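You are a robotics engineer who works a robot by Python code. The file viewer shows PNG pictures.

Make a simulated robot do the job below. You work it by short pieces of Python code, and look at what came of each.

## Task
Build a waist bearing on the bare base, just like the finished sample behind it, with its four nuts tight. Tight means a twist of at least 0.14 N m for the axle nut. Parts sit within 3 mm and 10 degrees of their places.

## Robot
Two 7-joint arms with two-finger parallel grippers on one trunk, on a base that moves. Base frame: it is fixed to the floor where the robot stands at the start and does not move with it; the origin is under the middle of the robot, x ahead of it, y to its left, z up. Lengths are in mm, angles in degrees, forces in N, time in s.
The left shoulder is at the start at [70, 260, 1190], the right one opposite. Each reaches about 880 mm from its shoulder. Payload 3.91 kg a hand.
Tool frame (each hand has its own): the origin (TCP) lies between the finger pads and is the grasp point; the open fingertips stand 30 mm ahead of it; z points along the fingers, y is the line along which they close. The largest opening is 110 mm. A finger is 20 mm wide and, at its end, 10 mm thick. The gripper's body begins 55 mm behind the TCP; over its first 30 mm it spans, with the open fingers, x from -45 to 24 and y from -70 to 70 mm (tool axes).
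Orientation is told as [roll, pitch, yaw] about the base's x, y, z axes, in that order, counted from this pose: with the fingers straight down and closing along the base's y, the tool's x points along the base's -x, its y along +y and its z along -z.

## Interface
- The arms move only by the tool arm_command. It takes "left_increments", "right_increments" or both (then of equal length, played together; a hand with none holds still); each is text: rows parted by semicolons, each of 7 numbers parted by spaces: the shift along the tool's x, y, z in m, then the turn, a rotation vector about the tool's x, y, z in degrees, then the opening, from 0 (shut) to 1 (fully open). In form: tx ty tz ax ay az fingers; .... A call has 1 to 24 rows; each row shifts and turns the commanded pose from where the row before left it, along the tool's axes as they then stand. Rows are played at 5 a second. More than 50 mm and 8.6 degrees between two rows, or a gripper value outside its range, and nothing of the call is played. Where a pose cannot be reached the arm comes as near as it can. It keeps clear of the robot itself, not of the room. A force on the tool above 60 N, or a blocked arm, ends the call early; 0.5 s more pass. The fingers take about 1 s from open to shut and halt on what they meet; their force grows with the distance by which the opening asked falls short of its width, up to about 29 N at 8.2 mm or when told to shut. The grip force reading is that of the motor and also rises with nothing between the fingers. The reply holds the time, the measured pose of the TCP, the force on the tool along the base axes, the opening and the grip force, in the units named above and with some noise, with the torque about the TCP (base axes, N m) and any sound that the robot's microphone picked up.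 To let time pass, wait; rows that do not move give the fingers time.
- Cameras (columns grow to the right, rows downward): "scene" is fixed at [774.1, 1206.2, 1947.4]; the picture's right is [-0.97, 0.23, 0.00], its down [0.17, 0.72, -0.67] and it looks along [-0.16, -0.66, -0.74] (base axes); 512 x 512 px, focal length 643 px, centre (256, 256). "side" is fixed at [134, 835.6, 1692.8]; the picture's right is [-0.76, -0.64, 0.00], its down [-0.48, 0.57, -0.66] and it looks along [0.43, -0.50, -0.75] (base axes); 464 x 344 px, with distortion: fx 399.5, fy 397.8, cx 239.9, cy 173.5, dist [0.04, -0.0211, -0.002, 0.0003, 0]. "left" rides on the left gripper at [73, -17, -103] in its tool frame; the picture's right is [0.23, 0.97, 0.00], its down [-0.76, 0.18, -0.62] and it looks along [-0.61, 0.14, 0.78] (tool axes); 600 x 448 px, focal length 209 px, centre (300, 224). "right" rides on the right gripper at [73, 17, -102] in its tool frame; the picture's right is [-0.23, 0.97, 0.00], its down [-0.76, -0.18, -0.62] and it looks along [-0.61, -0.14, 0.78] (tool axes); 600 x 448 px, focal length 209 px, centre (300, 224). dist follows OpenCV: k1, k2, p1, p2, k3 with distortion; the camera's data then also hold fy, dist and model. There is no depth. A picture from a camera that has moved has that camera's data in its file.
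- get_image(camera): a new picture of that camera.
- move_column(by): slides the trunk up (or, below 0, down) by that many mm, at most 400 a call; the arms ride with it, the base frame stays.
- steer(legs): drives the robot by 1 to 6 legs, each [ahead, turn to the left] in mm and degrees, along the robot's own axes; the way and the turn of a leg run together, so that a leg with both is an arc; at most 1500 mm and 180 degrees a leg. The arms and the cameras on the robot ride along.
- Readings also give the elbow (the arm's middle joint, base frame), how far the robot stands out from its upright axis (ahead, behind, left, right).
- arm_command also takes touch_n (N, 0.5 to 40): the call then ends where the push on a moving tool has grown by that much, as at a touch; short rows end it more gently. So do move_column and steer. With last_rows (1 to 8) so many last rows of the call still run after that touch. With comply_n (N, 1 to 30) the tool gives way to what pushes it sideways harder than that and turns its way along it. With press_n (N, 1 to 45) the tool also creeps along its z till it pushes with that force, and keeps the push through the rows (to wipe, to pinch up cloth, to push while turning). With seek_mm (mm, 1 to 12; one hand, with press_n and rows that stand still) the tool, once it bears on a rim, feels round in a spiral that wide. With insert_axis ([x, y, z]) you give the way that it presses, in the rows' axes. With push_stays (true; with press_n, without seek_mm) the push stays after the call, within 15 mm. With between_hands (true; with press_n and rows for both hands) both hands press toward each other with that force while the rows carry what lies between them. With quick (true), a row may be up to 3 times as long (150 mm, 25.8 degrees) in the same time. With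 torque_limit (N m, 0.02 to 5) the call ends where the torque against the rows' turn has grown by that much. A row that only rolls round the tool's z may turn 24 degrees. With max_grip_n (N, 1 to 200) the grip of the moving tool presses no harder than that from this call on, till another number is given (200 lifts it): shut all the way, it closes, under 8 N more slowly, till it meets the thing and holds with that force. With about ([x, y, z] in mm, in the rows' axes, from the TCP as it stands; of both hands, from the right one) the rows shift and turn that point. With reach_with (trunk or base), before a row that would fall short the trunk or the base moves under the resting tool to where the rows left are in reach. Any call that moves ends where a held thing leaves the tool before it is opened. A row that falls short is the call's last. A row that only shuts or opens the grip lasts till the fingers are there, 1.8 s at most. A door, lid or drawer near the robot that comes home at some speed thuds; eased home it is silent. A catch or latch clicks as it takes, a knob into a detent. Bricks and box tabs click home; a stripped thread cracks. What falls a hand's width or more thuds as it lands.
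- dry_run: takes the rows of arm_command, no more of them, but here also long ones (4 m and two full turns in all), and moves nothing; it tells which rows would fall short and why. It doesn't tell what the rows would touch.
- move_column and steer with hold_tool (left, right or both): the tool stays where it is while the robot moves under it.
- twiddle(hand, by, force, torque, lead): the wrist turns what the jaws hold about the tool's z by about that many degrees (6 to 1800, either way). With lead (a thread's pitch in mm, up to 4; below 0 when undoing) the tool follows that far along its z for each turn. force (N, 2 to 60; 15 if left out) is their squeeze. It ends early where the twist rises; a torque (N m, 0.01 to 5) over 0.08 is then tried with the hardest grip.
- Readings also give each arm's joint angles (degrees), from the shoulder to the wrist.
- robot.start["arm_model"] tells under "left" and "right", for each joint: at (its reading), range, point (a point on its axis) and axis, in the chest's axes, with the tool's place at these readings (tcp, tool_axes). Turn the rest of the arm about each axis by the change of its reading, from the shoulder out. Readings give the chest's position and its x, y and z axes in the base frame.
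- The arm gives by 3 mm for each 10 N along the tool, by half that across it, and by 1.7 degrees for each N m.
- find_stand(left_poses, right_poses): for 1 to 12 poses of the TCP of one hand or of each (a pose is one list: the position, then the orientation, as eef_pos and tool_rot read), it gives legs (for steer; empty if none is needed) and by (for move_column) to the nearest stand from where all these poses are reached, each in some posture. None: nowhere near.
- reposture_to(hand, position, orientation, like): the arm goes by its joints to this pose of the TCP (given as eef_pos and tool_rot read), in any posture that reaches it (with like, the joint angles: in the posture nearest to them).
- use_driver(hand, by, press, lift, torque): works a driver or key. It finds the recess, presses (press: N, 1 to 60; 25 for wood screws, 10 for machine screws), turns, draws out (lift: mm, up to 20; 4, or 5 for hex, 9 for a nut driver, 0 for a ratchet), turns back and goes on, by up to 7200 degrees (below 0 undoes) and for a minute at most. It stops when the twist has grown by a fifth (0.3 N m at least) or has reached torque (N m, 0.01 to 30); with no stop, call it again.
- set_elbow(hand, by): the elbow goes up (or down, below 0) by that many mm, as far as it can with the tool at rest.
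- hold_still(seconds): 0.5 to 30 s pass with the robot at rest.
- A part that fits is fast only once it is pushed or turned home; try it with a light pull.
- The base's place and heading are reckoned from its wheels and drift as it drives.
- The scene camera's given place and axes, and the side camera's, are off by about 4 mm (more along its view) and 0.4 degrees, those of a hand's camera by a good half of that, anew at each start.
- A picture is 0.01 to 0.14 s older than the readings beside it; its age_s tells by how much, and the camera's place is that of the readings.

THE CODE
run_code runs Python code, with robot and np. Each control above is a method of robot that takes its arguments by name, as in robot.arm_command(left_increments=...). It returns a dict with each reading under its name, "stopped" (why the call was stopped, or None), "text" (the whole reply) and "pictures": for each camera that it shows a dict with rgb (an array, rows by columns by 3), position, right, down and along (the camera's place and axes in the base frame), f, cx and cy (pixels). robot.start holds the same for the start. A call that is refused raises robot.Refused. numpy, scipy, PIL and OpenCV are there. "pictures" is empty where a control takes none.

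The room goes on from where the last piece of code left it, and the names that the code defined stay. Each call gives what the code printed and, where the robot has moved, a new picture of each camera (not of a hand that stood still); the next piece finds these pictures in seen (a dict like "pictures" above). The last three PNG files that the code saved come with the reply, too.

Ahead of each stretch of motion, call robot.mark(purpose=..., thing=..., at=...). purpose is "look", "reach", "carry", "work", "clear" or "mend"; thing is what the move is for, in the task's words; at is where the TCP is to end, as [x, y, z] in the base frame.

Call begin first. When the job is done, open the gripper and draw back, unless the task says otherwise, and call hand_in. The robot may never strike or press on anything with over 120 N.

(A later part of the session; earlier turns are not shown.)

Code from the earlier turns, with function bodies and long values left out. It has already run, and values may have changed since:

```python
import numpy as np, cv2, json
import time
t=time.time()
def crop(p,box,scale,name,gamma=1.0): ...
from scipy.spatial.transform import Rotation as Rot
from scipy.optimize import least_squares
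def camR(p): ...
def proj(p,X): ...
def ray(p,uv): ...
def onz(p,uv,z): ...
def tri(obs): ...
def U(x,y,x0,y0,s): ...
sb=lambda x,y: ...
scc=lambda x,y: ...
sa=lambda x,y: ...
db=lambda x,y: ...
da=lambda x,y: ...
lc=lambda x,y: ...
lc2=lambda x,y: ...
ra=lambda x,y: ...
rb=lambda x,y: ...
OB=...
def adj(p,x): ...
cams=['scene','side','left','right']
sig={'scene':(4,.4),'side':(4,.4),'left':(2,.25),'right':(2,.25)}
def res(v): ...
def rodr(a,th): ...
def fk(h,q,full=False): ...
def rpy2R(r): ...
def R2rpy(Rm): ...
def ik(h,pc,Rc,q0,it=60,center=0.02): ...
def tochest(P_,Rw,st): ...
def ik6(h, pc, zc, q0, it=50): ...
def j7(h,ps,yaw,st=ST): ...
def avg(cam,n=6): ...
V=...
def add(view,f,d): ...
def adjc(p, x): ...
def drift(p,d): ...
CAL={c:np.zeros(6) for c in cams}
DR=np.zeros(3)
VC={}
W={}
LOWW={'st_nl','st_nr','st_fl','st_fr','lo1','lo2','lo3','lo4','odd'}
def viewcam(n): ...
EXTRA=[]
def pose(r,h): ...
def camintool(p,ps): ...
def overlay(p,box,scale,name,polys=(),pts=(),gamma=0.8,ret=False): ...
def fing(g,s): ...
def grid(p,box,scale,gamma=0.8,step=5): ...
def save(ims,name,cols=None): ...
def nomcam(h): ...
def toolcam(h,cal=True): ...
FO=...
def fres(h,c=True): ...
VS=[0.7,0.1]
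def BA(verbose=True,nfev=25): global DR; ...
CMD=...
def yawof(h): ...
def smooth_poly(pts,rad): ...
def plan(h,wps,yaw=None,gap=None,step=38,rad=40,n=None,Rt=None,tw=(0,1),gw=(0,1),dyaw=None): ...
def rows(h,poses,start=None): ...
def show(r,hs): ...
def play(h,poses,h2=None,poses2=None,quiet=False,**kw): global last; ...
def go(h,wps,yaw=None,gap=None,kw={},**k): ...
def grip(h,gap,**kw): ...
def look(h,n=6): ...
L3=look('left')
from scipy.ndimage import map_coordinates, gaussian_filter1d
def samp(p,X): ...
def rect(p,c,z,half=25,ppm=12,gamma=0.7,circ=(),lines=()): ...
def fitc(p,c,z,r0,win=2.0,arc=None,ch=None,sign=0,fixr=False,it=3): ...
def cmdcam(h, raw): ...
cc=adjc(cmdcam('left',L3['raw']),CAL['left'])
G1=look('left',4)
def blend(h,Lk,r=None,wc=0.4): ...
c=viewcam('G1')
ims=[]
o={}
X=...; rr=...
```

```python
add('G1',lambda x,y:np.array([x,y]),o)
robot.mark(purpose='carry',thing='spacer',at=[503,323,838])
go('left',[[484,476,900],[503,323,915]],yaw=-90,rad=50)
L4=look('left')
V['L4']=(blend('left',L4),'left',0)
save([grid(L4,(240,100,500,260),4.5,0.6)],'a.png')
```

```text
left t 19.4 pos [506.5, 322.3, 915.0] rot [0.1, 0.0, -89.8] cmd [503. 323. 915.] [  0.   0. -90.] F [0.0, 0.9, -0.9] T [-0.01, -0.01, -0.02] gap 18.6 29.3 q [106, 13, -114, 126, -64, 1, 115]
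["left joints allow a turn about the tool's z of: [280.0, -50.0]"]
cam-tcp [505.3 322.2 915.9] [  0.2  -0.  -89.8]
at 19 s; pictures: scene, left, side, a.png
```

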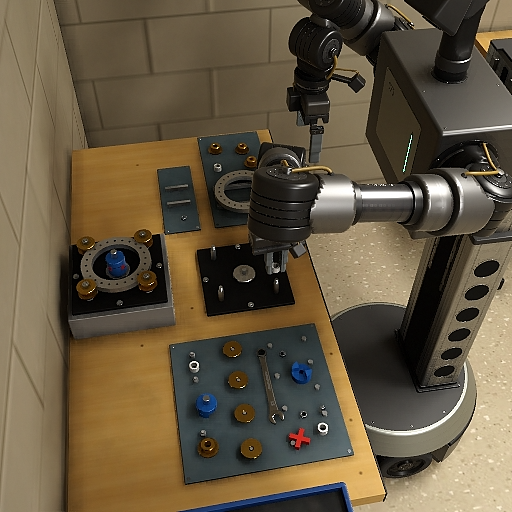

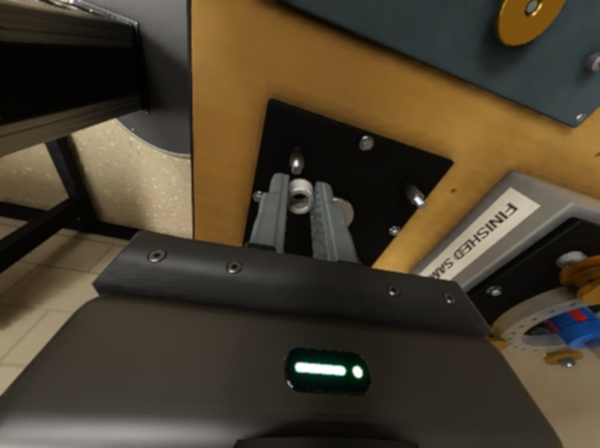

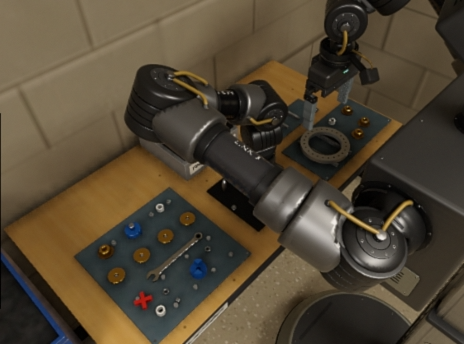

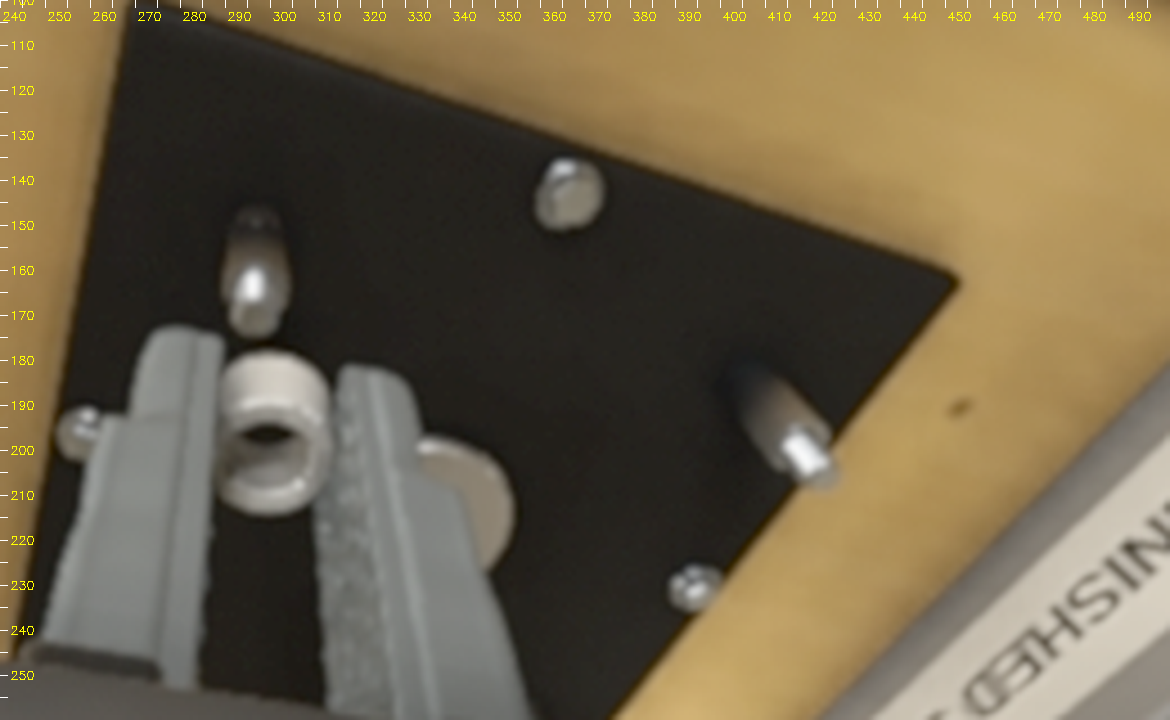

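```python
save([grid(L4,(275,135,325,220),12,0.55),grid(L4,(385,165,435,250),12,0.55)],'a.png')
save([grid(L4,(480,235,600,385),8,0.6)],'b.png')
c=viewcam('L4')
save([rect(c,W[k],W[k][2],15,10,0.55) for k in ['st_nl','st_fl','scr_l','scr_f','base_nl','base_fl','scr_n','disc']],'c.png',4)
```

```text
at 19 s; pictures: a.png, b.png, c.png
```

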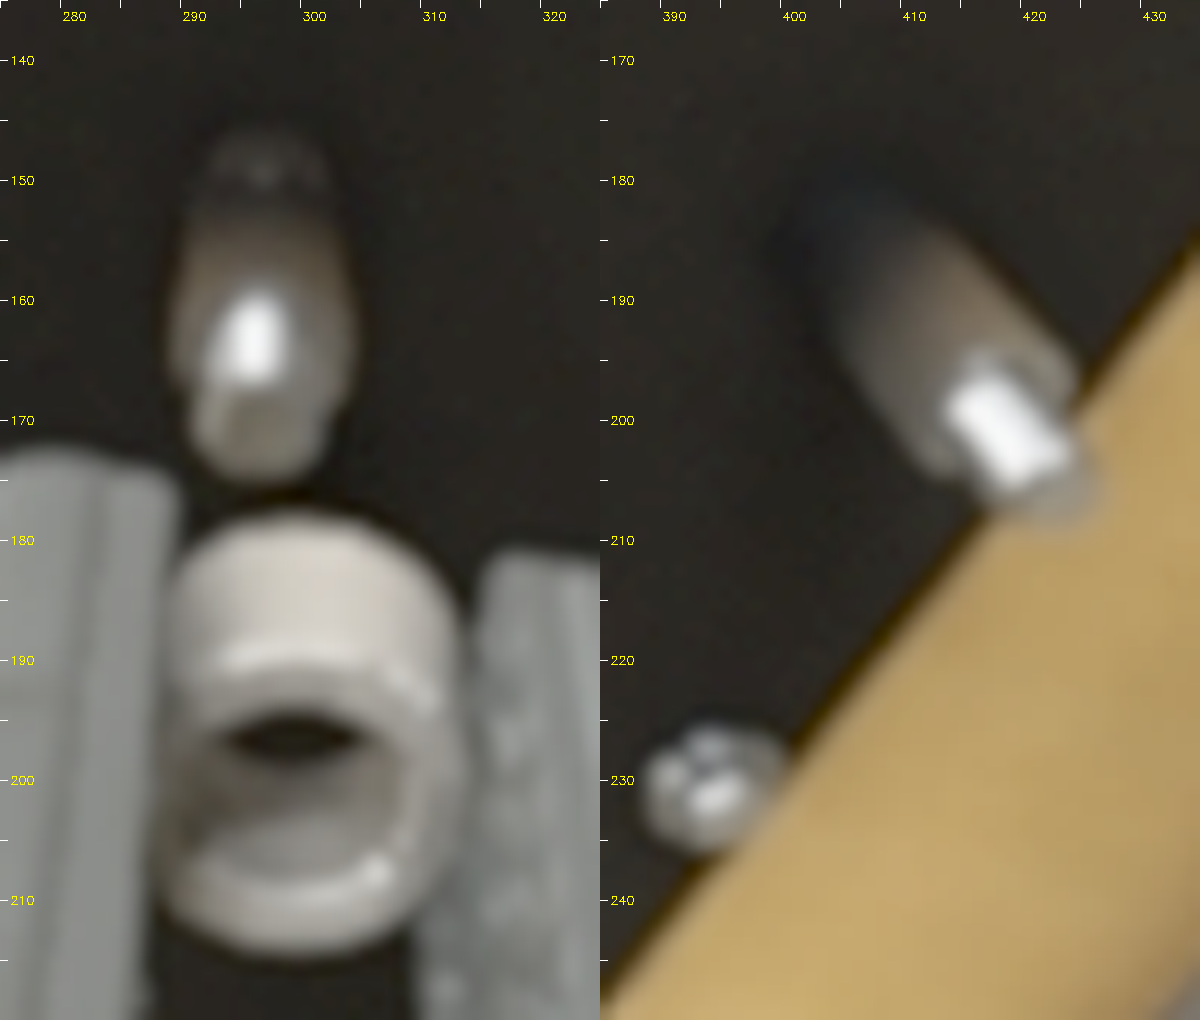

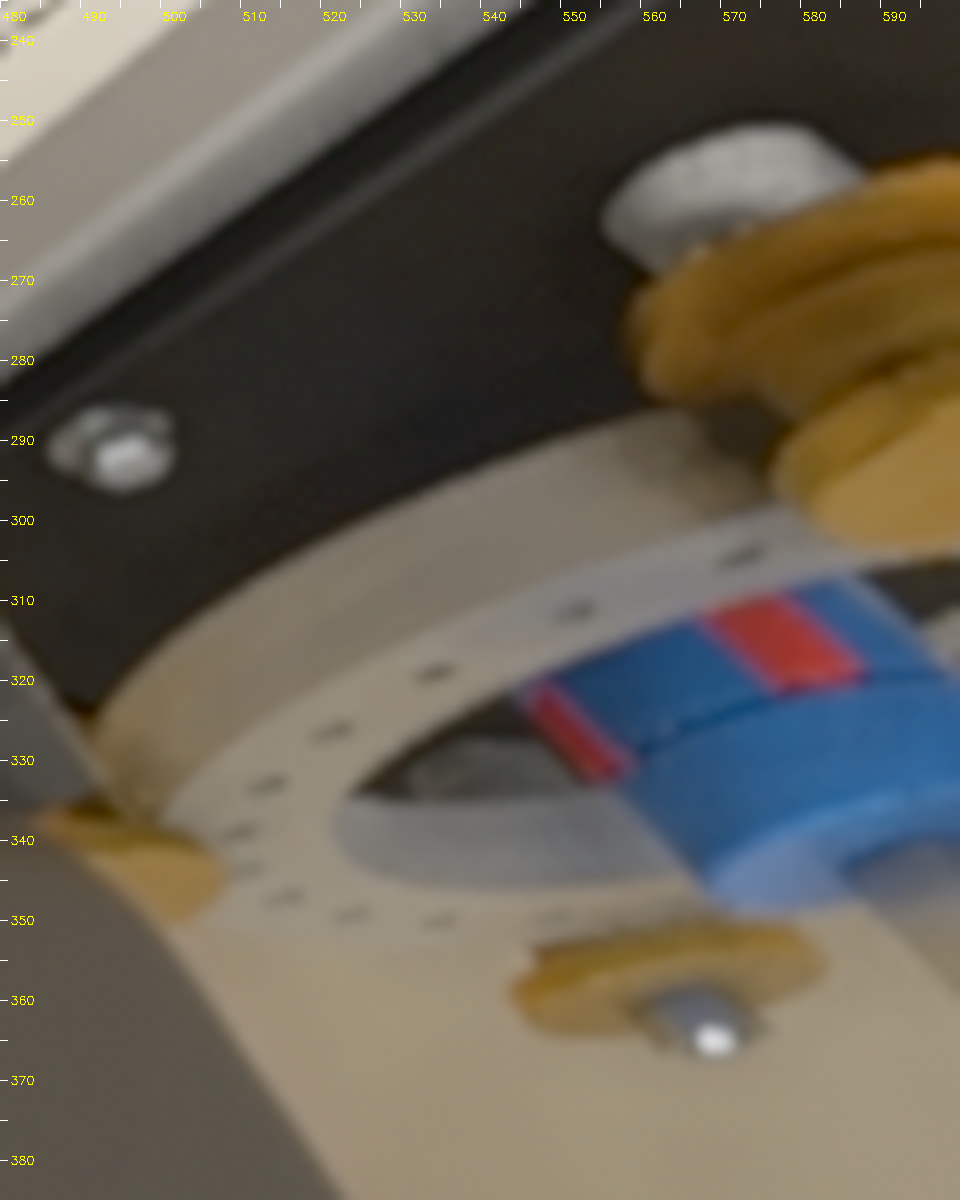

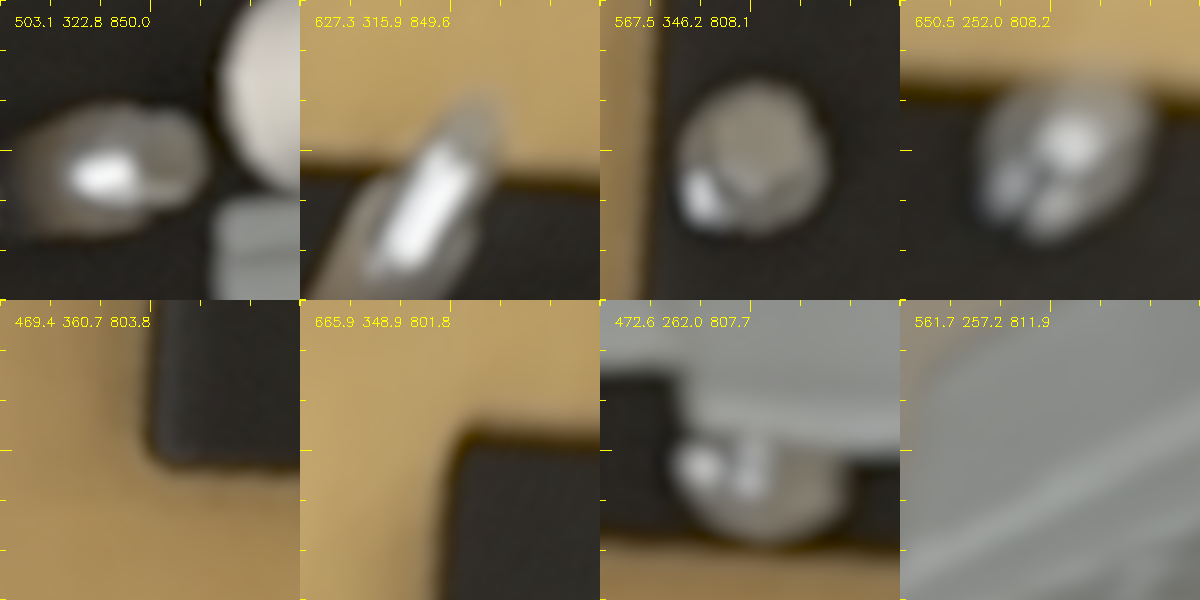

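```python
add('L4',lambda x,y:np.array([x,y]),{'st_nl':(296.4,170.6),'st_fl':(422.5,205.2),'scr_l':(366.5,143.6),'scr_f':(394.6,231.0)})
X,rr,e=fitc(c,W['up1'],W['up1'][2],20,3); print(X,rr,e)
LOWW-={'st_nl','st_fl'}
OB['st_nl']=[o for o in OB['st_nl'] if o[0] not in('left','right','scene')]
OB['st_fl']=[o for o in OB['st_fl'] if o[0] not in('left','right','scene')]
OB['st_nr']=[o for o in OB['st_nr'] if o[0] not in('left','right')]
def sq(D,ks,cen):
    P_=np.array([D[k] for k in ks]); c=P_.mean(0); d=P_-c
    z=d[:,0]+1j*d[:,1]; rot=np.array([1,1j,-1,-1j]); m=(z/rot).mean(); e=z-m*rot
    return np.r_[e.real,e.imag,d[:,2],(c-D[cen])[:2]]/0.1
EXTRA[1:]=[lambda D:sq(D,['st_fl','st_nl','st_nr','st_fr'],'disc'),lambda D:sq(D,['scr_f','scr_l','scr_n','scr_r'],'disc')*0.5]
BA(False)
for k in ['sp1','nut1','up1','st_nl','st_nr','st_fl','st_fr','scr_n','scr_l','scr_r','scr_f','disc']: print(k,W[k],[ (c_,np.round(proj(viewcam(c_),W[k])[0]-uv,1).tolist()) for c_,uv in OB[k]])
def intool(h,Lk):
    q=toolcam(h); q['f32']=Lk['f32']; q['rgb']=Lk['rgb']; return q
tc=intool('left',L4)
for z in [17,18,19,20]:
    print(z,fitc(tc,[0,0],z,6.3,1.5,sign=1,arc=[(-60,60)],fixr=True),fitc(tc,[0,0],z,10,2,sign=-1,arc=[(130,230)],fixr=True))
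for z in [29,30,31,32,33]: print(z,fitc(tc,[0,0],z,10,2,sign=-1,arc=[(-50,50)],fixr=True))
save([rect(tc,[0,0],z,20,14,0.6) for z in (19,31)],'a.png')
```

```text
[632.9 457.4 816.8] 20.162717241127694 0.10899279044445187
{'scene': array([ 3.01, -1.53,  4.43, -0.25,  0.25, -0.01]), 'side': array([-1.11,  1.25,  2.7 ,  0.16,  0.12,  0.19]), 'left': array([-0.59, -0.58,  1.14, -0.09,  0.27, -0.18]), 'right': array([ 0.63, -0.9 , -5.65,  0.29,  0.11,  0.03])} [-2.98  2.67 -0.05] 129.4821107985748
left [-0.39  0.01  0.1   0.04  0.09  0.01]
right [ 0.62 -0.37 -0.4   0.02  0.05 -0.04]
L1 [-0.03  0.78 -0.24 -0.07  0.    0.05]
L2 [-0.03  0.13  0.33 -0.03 -0.05 -0.04]
R2 [-0.65 -0.47 -0.44  0.05 -0.04 -0.01]
L3 [ 0.07 -0.34  0.19  0.03 -0.   -0.03]
G1 [-0.13 -0.24 -0.37 -0.01  0.05  0.02]
L4 [ 0.63 -0.14  0.25  0.02  0.03  0.01]
sp1 [484.2 475.9 817.1] [('scene', [-0.1, -0.1]), ('side', [-0.0, -0.0]), ('left', [0.0, 0.2]), ('right', [0.0, -0.3]), ('L2', [-0.2, 0.4]), ('R2', [0.0, 0.0]), ('L3', [-0.1, -0.2])]
nut1 [532.1 488.5 809.9] [('scene', [-0.1, -0.0]), ('side', [-0.1, -0.1]), ('left', [0.0, -0.1]), ('right', [-0.0, 0.1]), ('L2', [0.1, -0.0]), ('R2', [0.1, 0.2]), ('L3', [-0.1, 0.2]), ('G1', [-0.1, -0.1])]
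up1 [633.5 457.7 816.8] [('scene', [-0.2, -0.0]), ('side', [0.0, 0.2]), ('left', [0.4, -0.3]), ('right', [-0.0, 0.0]), ('L1', [-0.1, -0.3]), ('L2', [-0.1, 0.2]), ('R2', [-0.1, 0.3]), ('L3', [-0.2, -0.2]), ('G1', [0.2, 0.2])]
st_nl [502.8 322.2 851.4] [('L1', [-0.2, 0.4]), ('side', [0.4, 0.4]), ('L2', [-0.0, -0.4]), ('R2', [-0.5, -0.2]), ('L4', [0.1, -0.2])]
st_nr [496.2 198.1 851.3] [('scene', [-0.1, -0.6]), ('L1', [0.5, -0.6]), ('side', [0.1, -0.5]), ('L2', [-0.5, 0.8]), ('R2', [0.1, -0.4])]
st_fl [626.8 315.7 851.3] [('L1', [0.3, 0.8]), ('side', [0.2, 0.5]), ('L2', [-0.2, -0.2]), ('R2', [-0.2, 0.5]), ('L4', [0.0, 0.2])]
st_fr [620.3 191.5 851.3] [('L1', [0.6, 0.2]), ('side', [-0.4, -0.1]), ('scene', [-0.1, -0.2]), ('R2', [0.7, 0.6])]
scr_n [472.2 262.1 808.3] [('scene', [0.1, 0.2]), ('left', [-0.2, -0.0]), ('right', [0.2, 0.0]), ('L1', [0.3, 0.1]), ('side', [-0.0, -0.0]), ('R2', [0.0, -0.1])]
scr_l [567.  346.1 808.4] [('scene', [-0.2, -0.1]), ('left', [0.0, -0.1]), ('right', [0.2, -0.0]), ('side', [-0.1, -0.2]), ('L1', [-0.2, -0.2]), ('L2', [0.1, -0.1]), ('R2', [0.3, -0.2]), ('L4', [-0.1, 0.2])]
scr_r [556.2 167.4 808.4] [('scene', [0.0, -0.0]), ('left', [0.0, 0.0]), ('L1', [0.2, -0.3]), ('side', [0.2, -0.4]), ('R2', [0.1, -0.2])]
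scr_f [650.8 251.4 808.4] [('side', [-0.1, -0.0]), ('scene', [0.2, 0.0]), ('L2', [0.3, 0.3]), ('R2', [-0.4, 0.6]), ('L4', [0.0, -0.4])]
disc [561.5 256.9 812. ] [('L1', [-0.1, 0.2]), ('side', [0.0, 0.3]), ('scene', [-0.0, 0.1]), ('L2', [-0.0, -0.0]), ('R2', [-0.0, 0.3])]
17 (array([-1.2,  0.3, 17. ]), 6.3, np.float64(0.052309657495148015)) (array([-1.1,  0. , 17. ]), 10, np.float64(0.04860240133947613))
18 (array([-0.1, -2.2, 18. ]), 6.3, np.float64(0.2547039410031844)) (array([-1.8,  0.2, 18. ]), 10, np.float64(0.04935611624525116))
19 (array([ 0.7,  0.5, 19. ]), 6.3, np.float64(0.182401359911462)) (array([-2.5,  0.4, 19. ]), 10, np.float64(0.0460855457998246))
20 (array([-0.1,  0.1, 20. ]), 6.3, np.float64(0.10147211847928306)) (array([-2.1, -1.9, 20. ]), 10, np.float64(0.17341680324622805))
29 (array([-0.3, -0.1, 29. ]), 10, np.float64(0.046357702823411555))
30 (array([-0.8,  0. , 30. ]), 10, np.float64(0.0479260852812732))
31 (array([-1.2,  0.2, 31. ]), 10, np.float64(0.04731540894464015))
32 (array([-1.7,  0.3, 32. ]), 10, np.float64(0.04466851031856474))
33 (array([-2.2,  0.4, 33. ]), 10, np.float64(0.050642525267082183))
at 19 s; pictures: a.png
```

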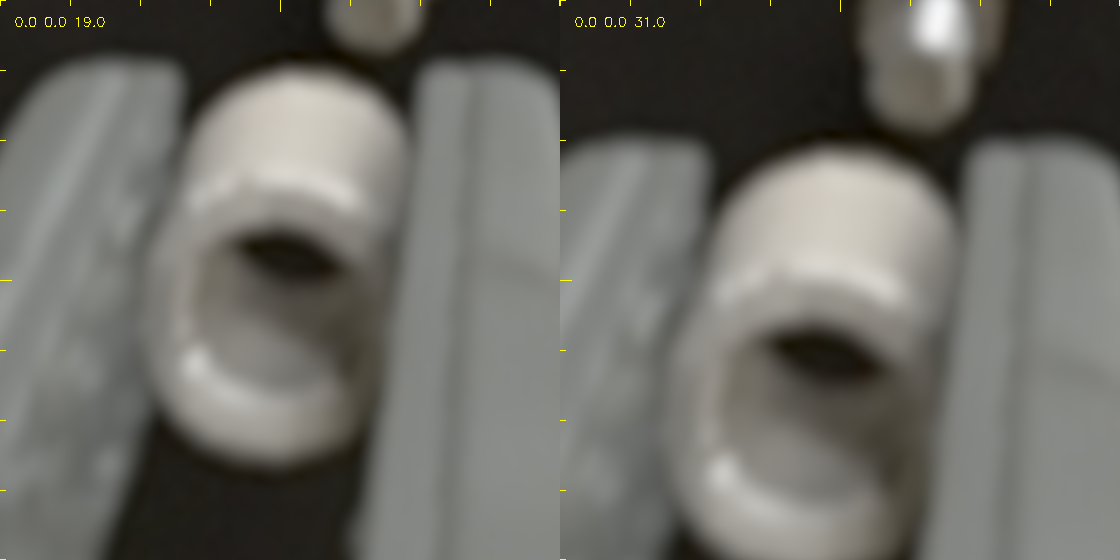

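```python
def toolpose(h,c):
    t=toolcam(h); Rt=camR(c).T@camR(t); return c['position']-Rt@t['position'],Rt
tp,Rt=toolpose('left',viewcam('L4')); print('tcp by picture',tp,R2rpy(Rt),'off',tp-CMD['left'][0])
hold=np.array([-1.0,0.1,30])
d=W['st_nl']-(tp+Rt@hold); print(d)
tgt=CMD['left'][0]+[d[0],d[1],0]; tgt[2]=877
go('left',[tgt+[0,0,18],tgt],step=14)
L5=look('left'); V['L5']=(blend('left',L5),'left',0)
save([rect(intool('left',L5),[0,0],z,20,14,0.6) for z in (17,26)],'a.png')
```

```text
tcp by picture [505.4 322.7 915. ] [  0.1   0.  -89.9] off [ 2.4 -0.3 -0. ]
[ -2.8   0.5 -33.6]
left t 21.0 pos [500.6, 323.6, 879.4] rot [0.1, -0.1, -89.9] cmd [500.2 323.5 877. ] [  0.   0. -90.] F [0.3, -0.8, -1.1] T [0.05, 0.05, -0.01] gap 18.6 28.9 q [102, 12, -117, 124, -63, -4, 114]
["left joints allow a turn about the tool's z of: [280.0, -60.0]"]
cam-tcp [500.8 323.3 878.3] [  0.1  -0.1 -89.8]
at 21 s; pictures: scene, left, side, a.png
```

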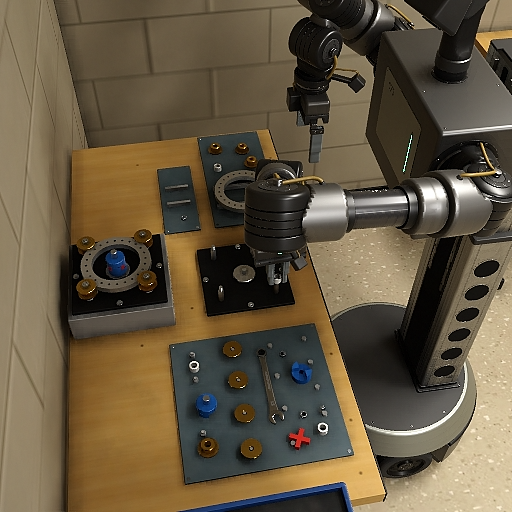

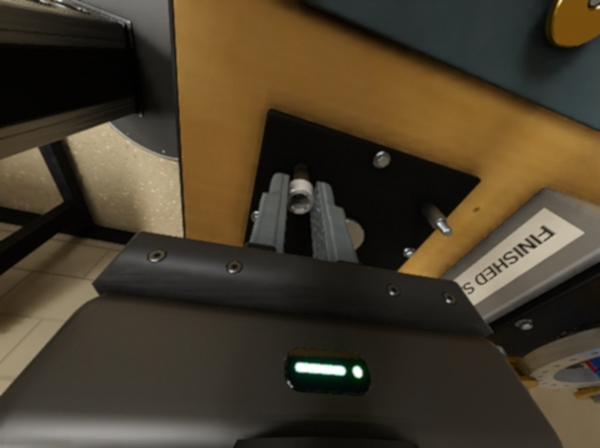

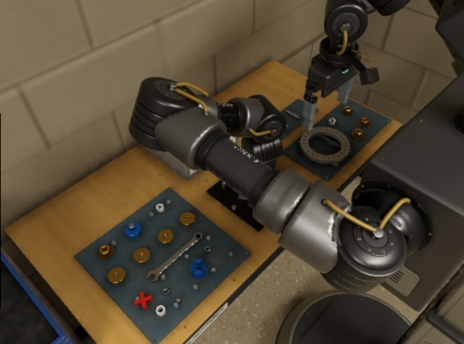

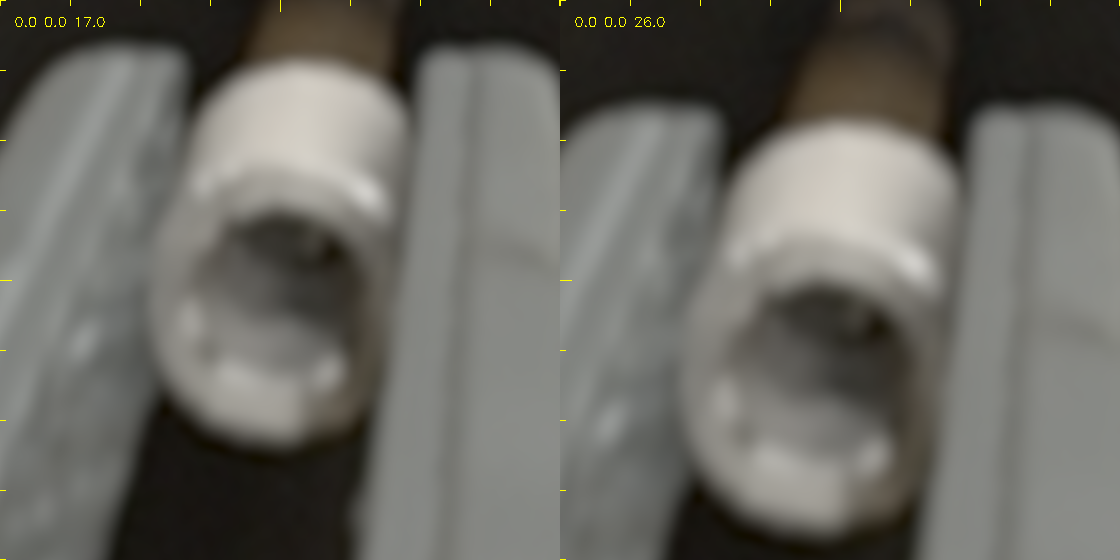

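```python
XP={'pc':np.array([561.5,256.9,805.5]),'pp':np.array([98.5,-3.0,800.0]),'eb':np.zeros(3)}
def plate_segs(cam,D):
    c=D['pc']; a,yw,zb=D['pp']; out=[]
    for i in range(4):
        t=np.radians(yw+90*i); n=np.array([np.cos(t),np.sin(t),0]); e=np.array([-n[1],n[0],0])
        outside=(np.array(cam['position'])-c)@n>a
        m=c+a*n; m[2]=zb if outside else c[2]; out.append((m-e*(a-6),m+e*(a-6),n))
    return out
def edgepts(cam,D,win=4.):
    res=[]; im=cam['f32']
    for i,(A_,B_,n) in enumerate(plate_segs(cam,D)):
        X=A_+(B_-A_)*np.linspace(0,1,24)[:,None]
        if (((X-cam['position'])@cam['along'])<20).any(): continue
        uv=proj(cam,X); t=uv[-1]-uv[0]; t/=np.linalg.norm(t); nn=np.array([-t[1],t[0]])
        if nn@(proj(cam,X[0]+n)[0]-uv[0])<0: nn=-nn
        s=np.arange(-win-3,win+3.01,0.1)
        for u in uv:
            Pq=u+s[:,None]*nn-0.5
            if Pq.min()<1 or Pq[:,0].max()>im.shape[1]-2 or Pq[:,1].max()>im.shape[0]-2: continue
            I=np.stack([map_coordinates(im[:,:,k],[Pq[:,1],Pq[:,0]],order=1) for k in range(3)],1)
            g=gaussian_filter1d(I[:,0],6,order=1); j=30+g[30:-30].argmax()
            o_,i_=I[j+28],I[j-28]
            if not(o_[0]>80 and o_[0]>1.7*o_[2] and o_[0]>1.15*o_[1] and i_.max()<42): continue
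            half=(I[j+24:j+30,0].mean()+I[j-29:j-23,0].mean())/2; seg=I[j-28:j+28,0]
            k=np.argmax(seg>half); 
            if k==0: continue
            ss=s[j-28+k-1]+0.1*(half-seg[k-1])/(seg[k]-seg[k-1]); res.append((i,u+ss*nn,nn))
    return res
def eres(cam,D,E):
    sg=plate_segs(cam,D); out=[]
    for i in range(4):
        e=[x for x in E if x[0]==i]
        if not e: continue
        a,b=proj(cam,[sg[i][0],sg[i][1]]); t=(b-a)/np.linalg.norm(b-a); nn=np.array([-t[1],t[0]])
        if nn@e[0][2]<0: nn=-nn
        out.append((np.array([x[1] for x in e])-a)@nn-D['eb'][0 if cam['cam']=='left' else 1])
    return np.concatenate(out) if out else np.zeros(0)
EP={}
for n in V:
    if V[n][1] in('left','right'):
        c=viewcam(n); EP[n]=edgepts(c,XP); print(n,np.bincount([e[0] for e in EP[n]],minlength=4),np.round(eres(c,XP,EP[n]),1)[::4])
def rob(e): return np.sign(e)*np.sqrt(2*(np.sqrt(1+e*e)-1))
def BA(verbose=False,nfev=15):
    global DR
    ks=[k for k in OB if len(OB[k])>=2]; hv=[n for n in V if V[n][1] in('left','right')]; xs=list(XP)
    Xi=np.array([W[k] if k in W else tri([(viewcam(c),uv) for c,uv in OB[k]])[0] for k in ks]+[XP[k] for k in xs])
    byv={n:[(j,uv,(1.0 if k in LOWW else 0.3)) for j,k in enumerate(ks) for c,uv in OB[k] if c==n] for n in V}
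    byv={n:(np.array([a[0] for a in b],int),np.array([a[1] for a in b]),np.array([a[2] for a in b])) for n,b in byv.items() if b}
    n0=27+6*len(hv)
    def unpack(v):
        global DR
        for i,c in enumerate(cams): CAL[c]=v[6*i:6*i+6]
        DR=v[24:27]
        for i,n in enumerate(hv): VC[n]=v[27+6*i:33+6*i]
        return v[n0:].reshape(-1,3)
    def res(v):
        X=unpack(v); r=[]; D=dict(zip(ks+xs,X))
        for c in cams: r+=[CAL[c][:3]/sig[c][0]*[1,1,0.6],CAL[c][3:]/sig[c][1]]
        r.append(DR/[20,20,3])
        for n in hv: r+=[VC[n][:3]/VS[0],VC[n][3:]/VS[1]]
        for n in V:
            c=viewcam(n)
            if n in byv:
                j,uv,s=byv[n]; r.append(rob(((proj(c,X[j])-uv)/s[:,None]).ravel()))
            if EP.get(n): r.append(rob(eres(c,D,EP[n])/0.3)*0.6)
        r+=[D['eb']/0.3,(D['pc']-D['disc'])[:2]/0.1]
        for f in EXTRA: r.append(np.atleast_1d(f(D)))
        return np.concatenate(r)
    v0=np.r_[np.concatenate([CAL[c] for c in cams]),DR,np.concatenate([VC.get(n,np.zeros(6)) for n in hv]),Xi.ravel()]
    so=least_squares(res,v0,max_nfev=nfev); X=unpack(so.x)
    for k,x in zip(ks+xs,X): (XP if k in XP else W)[k]=x.copy()
    with np.printoptions(precision=2):
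        print({c:CAL[c] for c in cams[2:]},DR,round(so.cost),XP)
        if verbose:
            for n in hv: print(n,VC[n], np.round(eres(viewcam(n),XP,EP[n]).std(),2) if EP.get(n) else '')
add('L5',lambda x,y:np.array([x,y]),{})
t=time.time(); BA(True); print(time.time()-t)
for k in ['st_nl','st_nr','st_fl','st_fr','disc']: print(k,W[k])
tp,Rt=toolpose('left',viewcam('L5')); print(tp,R2rpy(Rt),W['st_nl']-(tp+Rt@hold))
```

```text
Traceback (most recent call last):
  File "code30", line 42, in <module>
    c=viewcam(n); EP[n]=edgepts(c,XP); print(n,np.bincount([e[0] for e in EP[n]],minlength=4),np.round(eres(c,XP,EP[n]),1)[::4])
                                                                                                       ~~~~^^^^^^^^^^^^
  File "code30", line 37, in eres
    out.append((np.array([x[1] for x in e])-a)@nn-D['eb'][0 if cam['cam']=='left' else 1])
                                                               ~~~^^^^^^^
KeyError: 'cam'
at 21 s; pictures: none, as the robot has not moved
```

```python
for n in V: V[n][0]['cam']=V[n][1]
EP={}
for n in V:
    if V[n][1] in('left','right'):
        c=viewcam(n); EP[n]=edgepts(c,XP); print(n,np.bincount([e[0] for e in EP[n]],minlength=4),np.round(eres(c,XP,EP[n]),1)[::4])
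def rob(e): return np.sign(e)*np.sqrt(2*(np.sqrt(1+e*e)-1))
def BA(verbose=False,nfev=15):
    global DR
    ks=[k for k in OB if len(OB[k])>=2]; hv=[n for n in V if V[n][1] in('left','right')]; xs=list(XP)
    Xi=np.array([W[k] if k in W else tri([(viewcam(c),uv) for c,uv in OB[k]])[0] for k in ks]+[XP[k] for k in xs])
    byv={n:[(j,uv,(1.0 if k in LOWW else 0.3)) for j,k in enumerate(ks) for c,uv in OB[k] if c==n] for n in V}
    byv={n:(np.array([a[0] for a in b],int),np.array([a[1] for a in b]),np.array([a[2] for a in b])) for n,b in byv.items() if b}
    n0=27+6*len(hv)
    def unpack(v):
        global DR
        for i,c in enumerate(cams): CAL[c]=v[6*i:6*i+6]
        DR=v[24:27]
        for i,n in enumerate(hv): VC[n]=v[27+6*i:33+6*i]
        return v[n0:].reshape(-1,3)
    def res(v):
        X=unpack(v); r=[]; D=dict(zip(ks+xs,X))
        for c in cams: r+=[CAL[c][:3]/sig[c][0]*[1,1,0.6],CAL[c][3:]/sig[c][1]]
        r.append(DR/[20,20,3])
        for n in hv: r+=[VC[n][:3]/VS[0],VC[n][3:]/VS[1]]
        for n in V:
            c=viewcam(n)
            if n in byv:
                j,uv,s=byv[n]; r.append(rob(((proj(c,X[j])-uv)/s[:,None]).ravel()))
            if EP.get(n): r.append(rob(eres(c,D,EP[n])/0.3)*0.6)
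        r+=[D['eb']/0.3,(D['pc']-D['disc'])[:2]/0.1]
        for f in EXTRA: r.append(np.atleast_1d(f(D)))
        return np.concatenate(r)
    v0=np.r_[np.concatenate([CAL[c] for c in cams]),DR,np.concatenate([VC.get(n,np.zeros(6)) for n in hv]),Xi.ravel()]
    so=least_squares(res,v0,max_nfev=nfev); X=unpack(so.x)
    for k,x in zip(ks+xs,X): (XP if k in XP else W)[k]=x.copy()
    with np.printoptions(precision=2):
        print({c:CAL[c] for c in cams[2:]},DR,round(so.cost),XP)
        if verbose:
            for n in hv: print(n,VC[n], np.round(eres(viewcam(n),XP,EP[n]).std(),2) if EP.get(n) else '')
t=time.time(); BA(True); print(time.time()-t)
for k in ['st_nl','st_nr','st_fl','st_fr','disc']: print(k,W[k])
tp,Rt=toolpose('left',viewcam('L5')); print(tp,R2rpy(Rt),W['st_nl']-(tp+Rt@hold))
```

```text
left [ 7 22 22 22] [ 0.4  0.3 -0.2 -0.2 -0.   0.1  0.2  0.4 -0.6 -0.5 -0.3 -0.1  0.   0.4  0.2  0.4  0.4  0.4  0.4]
right [ 5 18 23 18] [-0.2 -0.  -0.4 -0.2 -0.1  0.2 -0.5 -0.5 -0.4 -0.2 -0.2 -0.   5.7  2.2  0.1  0.2]
L1 [11 23 23 21] [ 0.3  0.5  0.7 -0.3 -0.3 -0.1 -0.   0.3  0.5 -0.2 -0.2 -0.2 -0.1  0.1  0.1  0.5  0.5  0.4  0.4  0.4]
L2 [11 22  6  1] [-0.2  0.4  0.5 -0.4 -0.2 -0.1  0.   0.2  0.1 -0.1]
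R2 [18 13 23  8] [-0.3 -0.1 -0.   0.1  0.  -0.2  0.1  0.2 -0.2 -0.2 -0.1  0.1  0.1  0.1  0.6  0.3]
L3 [6 7 0 0] [1.3 1.7 0.  1.2]
G1 [5 9 0 0] [1.9 1.2 1.1 2.8]
L4 [18 15 21  0] [-0.2  0.2  0.6  0.7  1.1 -0.1  0.1  0.3  1.4  0.2  0.4  0.6  0.6  0.7]
L5 [12 13 17  0] [-0.1  0.3  0.6 -0.4 -0.1  0.1  0.2  1.4  1.4  1.5  1.4]
{'left': array([-0.62, -0.75,  1.13, -0.16,  0.28, -0.15]), 'right': array([ 0.65, -1.06, -5.72,  0.23,  0.1 ,  0.03])} [-3.86  2.73 -0.08] 191 {'pc': array([561.62, 256.5 , 806.4 ]), 'pp': array([ 99.29,  -3.34, 799.21]), 'eb': array([-0.33, -0.42,  0.  ])}
left [-0.45 -0.01 -0.05  0.03  0.06 -0.02] 0.12
right [ 0.75 -0.48 -0.46  0.    0.04 -0.05] 1.44
L1 [ 0.05  0.78  0.05 -0.05  0.02  0.07] 0.11
L2 [-0.25 -0.05  0.31  0.   -0.03 -0.05] 0.13
R2 [-0.77 -0.58 -0.67  0.08 -0.04 -0.01] 0.18
L3 [ 0.02 -0.16  0.11  0.07 -0.06 -0.04] 0.16
G1 [-0.37 -0.22 -0.63 -0.08  0.03  0.06] 0.97
L4 [ 0.59 -0.16  0.32 -0.01  0.06  0.02] 0.09
L5 [ 0.83  0.01  0.27 -0.    0.05  0.02] 0.1
9.041196584701538
st_nl [502.8 322.1 851.2]
st_nr [496.1 197.8 851.2]
st_fl [627.1 315.4 851.1]
st_fr [620.4 191.  851.2]
disc [561.6 256.5 811.6]
[501.5 323.5 877.9] [  0.1  -0.1 -89.9] [ 1.2 -0.4  3.3]
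at 21 s; pictures: none, as the robot has not moved
```

```python
def pnp(h,name,Lk,pts=None,r=None):
    raw=blend(h,Lk,r); V[name]=(raw,h,0); VC[name]=np.zeros(6)
    for it in range(2):
        E=edgepts(viewcam(name),XP)
        def res(x):
            c=adjc(raw,CAL[h]+x); rr=[x[:3]/VS[0],x[3:]/VS[1],rob(eres(c,XP,E)/0.3)*0.6]
            for k,uv in (pts or {}).items(): rr.append(rob((proj(c,W[k])[0]-uv)/0.3))
            return np.concatenate(rr)
        VC[name]=least_squares(res,VC[name]).x
    EP[name]=E; c=viewcam(name); tp,Rt=toolpose(h,c); c['tcp']=tp; c['Rt']=Rt
    e=eres(c,XP,E)
    print(name,'tcp',np.round(tp,2).tolist(),R2rpy(Rt),'off',tp-CMD[h][0],'edges',np.bincount([x[0] for x in E],minlength=4),'%.2f'%(np.median(np.abs(e)) if len(e) else 0))
    return c
p=CMD['left'][0]+[1.3,-0.4,0]
go('left',[p+[0,0,-3],[p[0],p[1],835]],step=5,rad=2,kw=dict(touch_n=8))
L6=pnp('left','L6',look('left'))
print(W['st_nl']-(L6['tcp']+L6['Rt']@hold))
save([rect(intool('left',L6),[0,0],z,20,14,0.6) for z in (17,)],'a.png')
```

```text
left t 23.6 pos [502.4, 323.6, 840.2] rot [0.1, 0.0, -89.9] cmd [502.4 323.6 840.2] [  0.   0. -90.] F [1.9, 3.0, 1.1] T [0.06, -0.04, -0.02] gap 18.6 29.4 q [97, 11, -120, 121, -62, -8, 111]
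STOPPED: stopped in row 10 (left hand): the force on the tool changed by as much as was asked; the commanded pose now lies on the row's line, as far along as the tool got
["left joints allow a turn about the tool's z of: [280.0, -60.0]", "stopped in row 10 (left hand): the force on the tool changed by as much as was asked; the commanded pose now lies on the row's line, as far along as the tool got"]
cam-tcp [502.3 325.4 840.3] [  0.1   0.1 -89.9]
L6 tcp [502.69, 323.97, 839.99] [  0.1   0.  -90. ] off [ 0.3  0.4 -0.2] edges [ 9  8 12  0] 0.05
[-0.  -0.9 41.2]
at 24 s; pictures: scene, left, side, a.png
```

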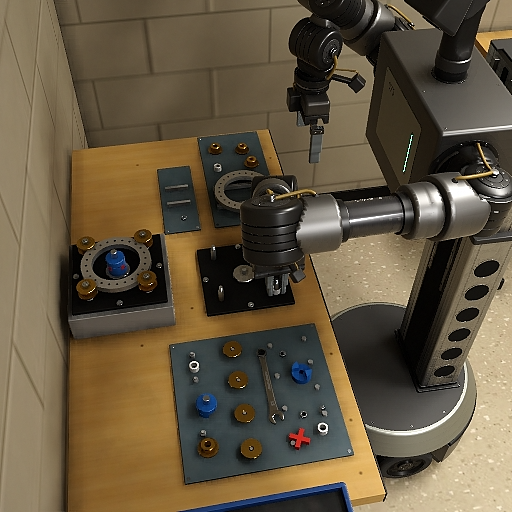

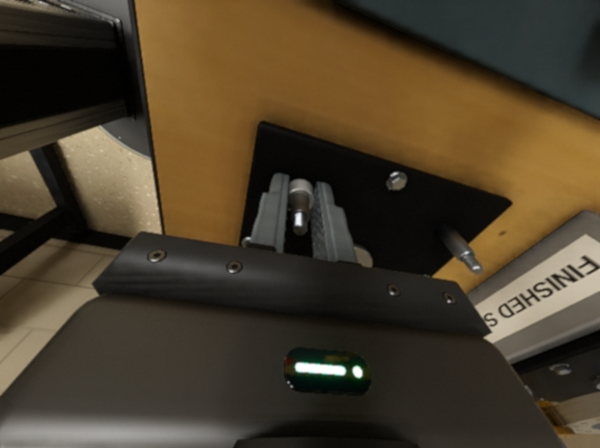

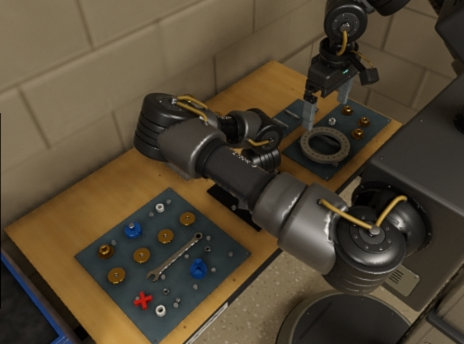

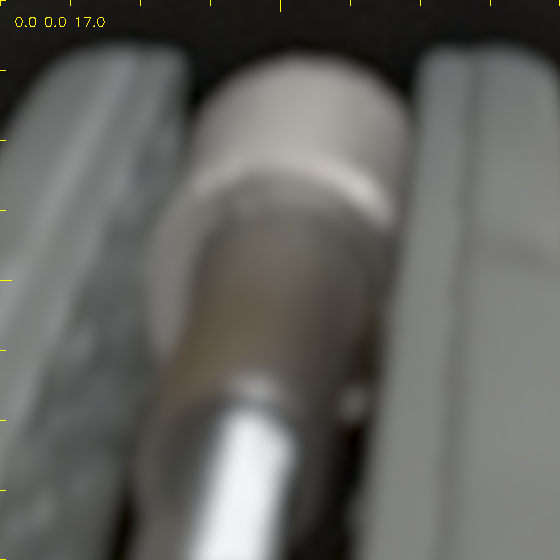

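```python
ZT={'left':32.5,'right':32.5}
robot.mark(purpose='clear',thing='spacer',at=[502.5,323.5,895])
p=CMD['left'][0].copy()
play('left',[(p+[0,0,-0.8],CMD['left'][1],34.)]*2)
robot.mark(purpose='reach',thing='spacer',at=[719,479,868])
go('left',[[p[0],p[1],905],[680,450,905],[718.5,479,868]],yaw=-90,gap=36,rad=35)
L7=pnp('left','L7',look('left'))
X,rr,e=fitc(L7,W['sp3'],817,10.3,2.5,sign=-1); print(X,rr,e,W['sp3'])
save([rect(L7,X,817,25,10,circ=[(X,rr)])],'a.png')
```

```text
left t 24.3 pos [502.2, 322.5, 840.6] rot [0.0, 0.0, -89.9] cmd [502.4 323.6 839.4] [  0.   0. -90.] F [0.2, 0.0, 4.0] T [0.02, 0.07, -0.03] gap 33.7 0.1 q [97, 11, -120, 121, -62, -8, 111]
["left joints allow a turn about the tool's z of: [280.0, -60.0]"]
left t 27.0 pos [719.3, 478.2, 865.9] rot [-0.2, 0.0, -90.0] cmd [718.5 479.  868. ] [  0.   0. -90.] F [-0.4, 0.4, -0.1] T [0.02, -0.01, 0.01] gap 35.7 0.1 q [100, 26, -125, 81, -61, 14, 60]
["left joints allow a turn about the tool's z of: [240.0, -120.0]"]
cam-tcp [718.9 476.6 865.9] [ -0.2   0.  -90. ]
L7 tcp [719.55, 477.68, 866.46] [ -0.1   0.  -89.9] off [ 1.  -1.3 -1.5] edges [ 0  1 14  0] 0.04
[719.4 477.  817. ] 10.360504146494835 0.09872997916624549 [718.1 478.3 816.6]
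at 27 s; pictures: scene, left, side, a.png
```

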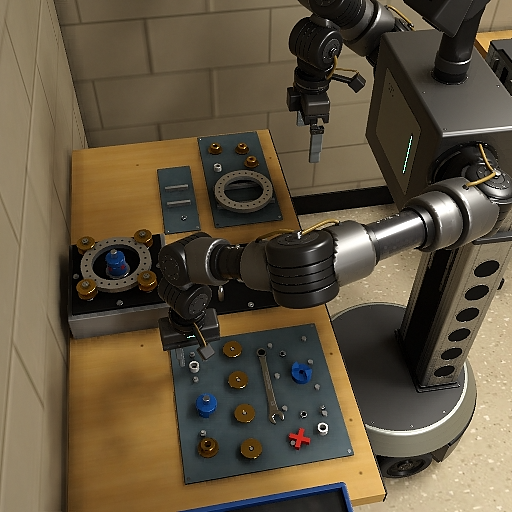

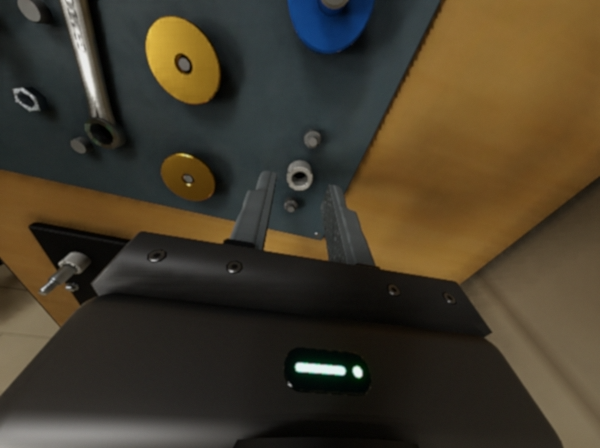

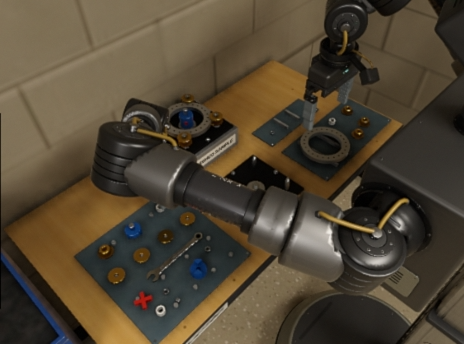

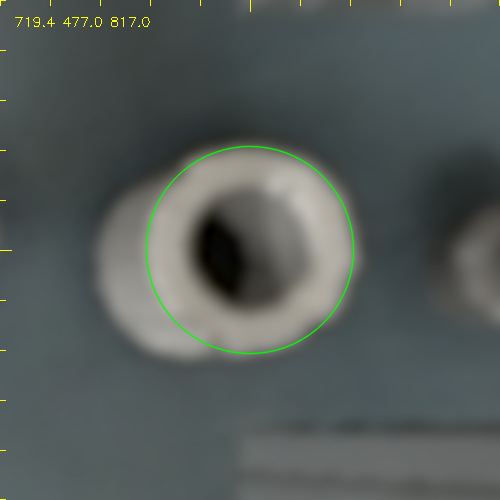

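```python
o={'sp3':proj(L7,X)[0]}
for k in ['up1','up2']:
    X_,rr,e=fitc(L7,W[k],W[k][2],20,3); print(k,X_-W[k],rr,e); o[k]=proj(L7,X_)[0]
add('L7',lambda x,y:np.array([x,y]),o)
XP['fb']=np.zeros(3)
def fres2(h,D):
    A_=np.array([a for a,b in FO[h]],float); A_[:,1]+=np.sign(A_[:,1])*D['fb'][0]; A_[:,0]+=np.sign(A_[:,0])*D['fb'][1]; A_[:,2]+=D['fb'][2]
    return proj(toolcam(h),A_)-[b for a,b in FO[h]]
EXTRA[0]=lambda D:np.r_[fres2('left',D).ravel()/0.3,fres2('right',D).ravel()/0.3,D['fb']/[1.5,1,1]]
BA(True); print(fres2('left',XP).T)
keep=({k:v.copy() for k,v in CAL.items()},{k:v.copy() for k,v in VC.items()},{k:v.copy() for k,v in W.items()},{k:v.copy() for k,v in XP.items()},DR.copy())
EXTRA.append(lambda D:(D['pc'][2]-810.0)/0.3)
BA(True); print(fres2('left',XP).T,fres2('right',XP).T,CAL)
for k in ['sp1','sp3','nut1','up1','st_nl','st_nr','st_fl','st_fr','disc','matL_near_r']: print(k,W[k])
```

```text
up1 [ 1.1 -1.3  0. ] 20.290523672112965 0.0961140161468812
up2 [ 0.7 -1.   0. ] 19.874583239031253 0.07407104002039942
{'left': array([-0.7 , -0.56, -0.93, -0.16,  0.31, -0.13]), 'right': array([ 0.65, -1.07, -7.65,  0.19,  0.11,  0.06])} [-3.34  3.3  -0.1 ] 186 {'pc': array([561.33, 257.45, 808.45]), 'pp': array([ 99.32,  -3.35, 800.88]), 'eb': array([-0.38, -0.46, -0.  ]), 'fb': array([ 0.83, -0.04,  0.4 ])}
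left [-0.24  0.25 -0.11 -0.01  0.07 -0.02] 0.12
right [ 0.8  -0.5  -0.44 -0.    0.05 -0.05] 1.45
L1 [-0.2   0.9   0.13 -0.07 -0.01  0.06] 0.1
L2 [ 0.    0.16  0.33 -0.01 -0.03 -0.02] 0.12
R2 [-0.4  -0.43 -0.58  0.06 -0.01  0.01] 0.18
L3 [-0.21 -0.02  0.18  0.07 -0.08 -0.05] 0.18
G1 [-0.58 -0.1  -0.53 -0.08  0.02  0.05] 0.97
L4 [ 0.5  -0.03  0.28 -0.02  0.05  0.02] 0.09
L5 [ 0.74  0.15  0.21 -0.01  0.04  0.02] 0.1
L6 [ 0.21  0.17  0.25 -0.01 -0.01  0.03] 0.07
L7 [-0.17 -0.67  0.21  0.03  0.04  0.  ] 1.49
[[-0.2 -0.4  0.1 -0.5  0.5  0.3  0.3]
 [-0.2  0.4 -0.2 -0.3  0.5 -0.3 -0.1]]
{'left': array([-0.71, -0.01, -1.91, -0.17,  0.32, -0.12]), 'right': array([ 0.65, -0.55, -8.53,  0.18,  0.11,  0.06])} [-3.19  3.52 -0.1 ] 187 {'pc': array([561.25, 257.7 , 809.89]), 'pp': array([ 99.2 ,  -3.35, 802.2 ]), 'eb': array([-0.36, -0.45,  0.  ]), 'fb': array([ 0.91, -0.03, -0.45])}
left [-0.26  0.24 -0.11 -0.    0.07 -0.02] 0.12
right [ 0.9  -0.52 -0.43 -0.    0.06 -0.05] 1.45
L1 [-0.25  0.92  0.15 -0.08 -0.01  0.06] 0.1
L2 [ 0.04  0.19  0.31 -0.02 -0.02 -0.02] 0.12
R2 [-0.26 -0.41 -0.56  0.06 -0.    0.02] 0.18
L3 [-0.24  0.07  0.14  0.07 -0.07 -0.04] 0.18
G1 [-0.6  -0.01 -0.57 -0.08  0.03  0.05] 0.98
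L4 [ 0.5   0.01  0.24 -0.02  0.05  0.03] 0.09
L5 [ 0.75  0.21  0.15 -0.01  0.05  0.02] 0.1
L6 [ 0.23  0.25  0.17 -0.01 -0.01  0.03] 0.08
L7 [-0.24 -0.58  0.13  0.03  0.02 -0.  ] 1.49
[[-0.2 -0.4  0.1 -0.5  0.4  0.3  0.3]
 [-0.2  0.4 -0.2 -0.3  0.5 -0.3 -0.1]] [[-0.4  0.4  0.1 -0.1]
 [ 0.4 -0.6  0.1  0.1]] {'scene': array([ 4.4, -3.6,  2.3, -0.2,  0.2,  0. ]), 'side': array([-0.3,  0.3,  0. ,  0.2,  0.1,  0.2]), 'left': array([-0.7, -0. , -1.9, -0.2,  0.3, -0.1]), 'right': array([ 0.7, -0.6, -8.5,  0.2,  0.1,  0.1])}
sp1 [483.8 477.  820.2]
sp3 [718.  479.2 820. ]
nut1 [531.7 489.6 813.1]
up1 [633.1 458.7 820.1]
st_nl [502.5 323.3 854.4]
st_nr [495.7 199.  854.4]
st_fl [626.7 316.6 854.3]
st_fr [620.  192.2 854.4]
disc [561.2 257.7 814.8]
matL_near_r [442.  426.  803.7]
at 27 s; pictures: none, as the robot has not moved
```

```python
ZM=805.3; ZP=810.0; ZT={'left':30.,'right':30.}
def vc(n):
    c=viewcam(n); c['tcp'],c['Rt']=toolpose(V[n][1],c); return c
def aim(h,c,want):
    # command that brings the real TCP to want, by the offset seen in view c
    return np.array(want,float)-(c['tcp']-CMD[h][0])
def held(h,Lk,z,r,sign=-1,arc=None,win=2.0,c0=(0,0),**k):
    tc=intool(h,Lk); X,rr,e=fitc(tc,c0,z,r,win,sign=sign,arc=arc,**k); print('in hand',np.round(X,2).tolist(),round(rr,2),round(e,2)); return X,rect(tc,[0,0],z,max(18,r+8),10,0.6,circ=[(X,rr)])
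L7=vc('L7'); X,rr,e=fitc(L7,W['sp3'],820,10.3,2.5,sign=-1); print(X,rr,L7['tcp'])
t=aim('left',L7,[X[0],X[1],837.5]); t[2]=838.3
robot.mark(purpose='reach',thing='spacer',at=t.tolist())
go('left',[t],step=14); grip('left',0)
G2=pnp('left','G2',look('left',4))
robot.mark(purpose='carry',thing='spacer',at=[626.7,316.6,842])
go('left',[[t[0],t[1],905],[626.7,316.6,915],[626.7,316.6,896]],rad=40)
L8=pnp('left','L8',look('left'))
zt=G2['tcp'][2]-820; print('top in tool',zt)
Xh,im=held('left',L8,zt,10.2,arc=[(130,230)],fixr=True); Xb,im2=held('left',L8,zt+14.6,10.2,arc=[(-50,50)],fixr=True)
save([im,im2],'a.png')
```

```text
[718.1 479.2 820. ] 10.335663313728675 [718.6 478.4 866.2]
left t 28.0 pos [716.9, 479.3, 836.3] rot [-0.2, 0.0, -90.0] cmd [718.  479.8 838.3] [  0.   0. -90.] F [0.5, -0.6, 0.6] T [0.01, 0.0, 0.0] gap 35.5 0.0 q [97, 26, -125, 79, -59, 12, 59]
["left joints allow a turn about the tool's z of: [240.0, -120.0]"]
left t 28.8 pos [718.4, 480.2, 836.1] rot [-0.2, 0.0, -90.0] cmd [718.  479.8 838.3] [  0.   0. -90.] F [-0.7, 0.5, 0.5] T [0.02, -0.02, 0.01] gap 18.6 28.9 q [97, 26, -125, 79, -60, 12, 59]
["left joints allow a turn about the tool's z of: [240.0, -120.0]"]
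cam-tcp [718.1 479.6 837. ] [ -0.1   0.  -89.9]
G2 tcp [718.11, 479.85, 837.29] [ -0.1   0.  -90. ] off [ 0.1  0.1 -1. ] edges [ 0  0 10  0] 0.05
left t 30.8 pos [628.3, 314.5, 894.9] rot [-0.3, 0.0, -90.0] cmd [626.7 316.6 896. ] [  0.   0. -90.] F [0.1, 0.2, 0.3] T [0.0, 0.01, 0.03] gap 18.6 29.1 q [101, 13, -114, 97, -67, 8, 88]
["left joints allow a turn about the tool's z of: [270.0, -80.0]"]
cam-tcp [626.5 315.8 895.1] [ -0.2   0.1 -89.9]
L8 tcp [627.54, 315.59, 894.86] [ -0.1   0.  -90. ] off [ 0.8 -1.  -1.1] edges [ 4 11 20  0] 0.04
top in tool 17.29081390691931
in hand [-1.12, 0.0, 17.29] 10.2 0.08
in hand [-1.53, 0.44, 31.89] 10.2 0.09
at 31 s; pictures: scene, left, side, a.png
```

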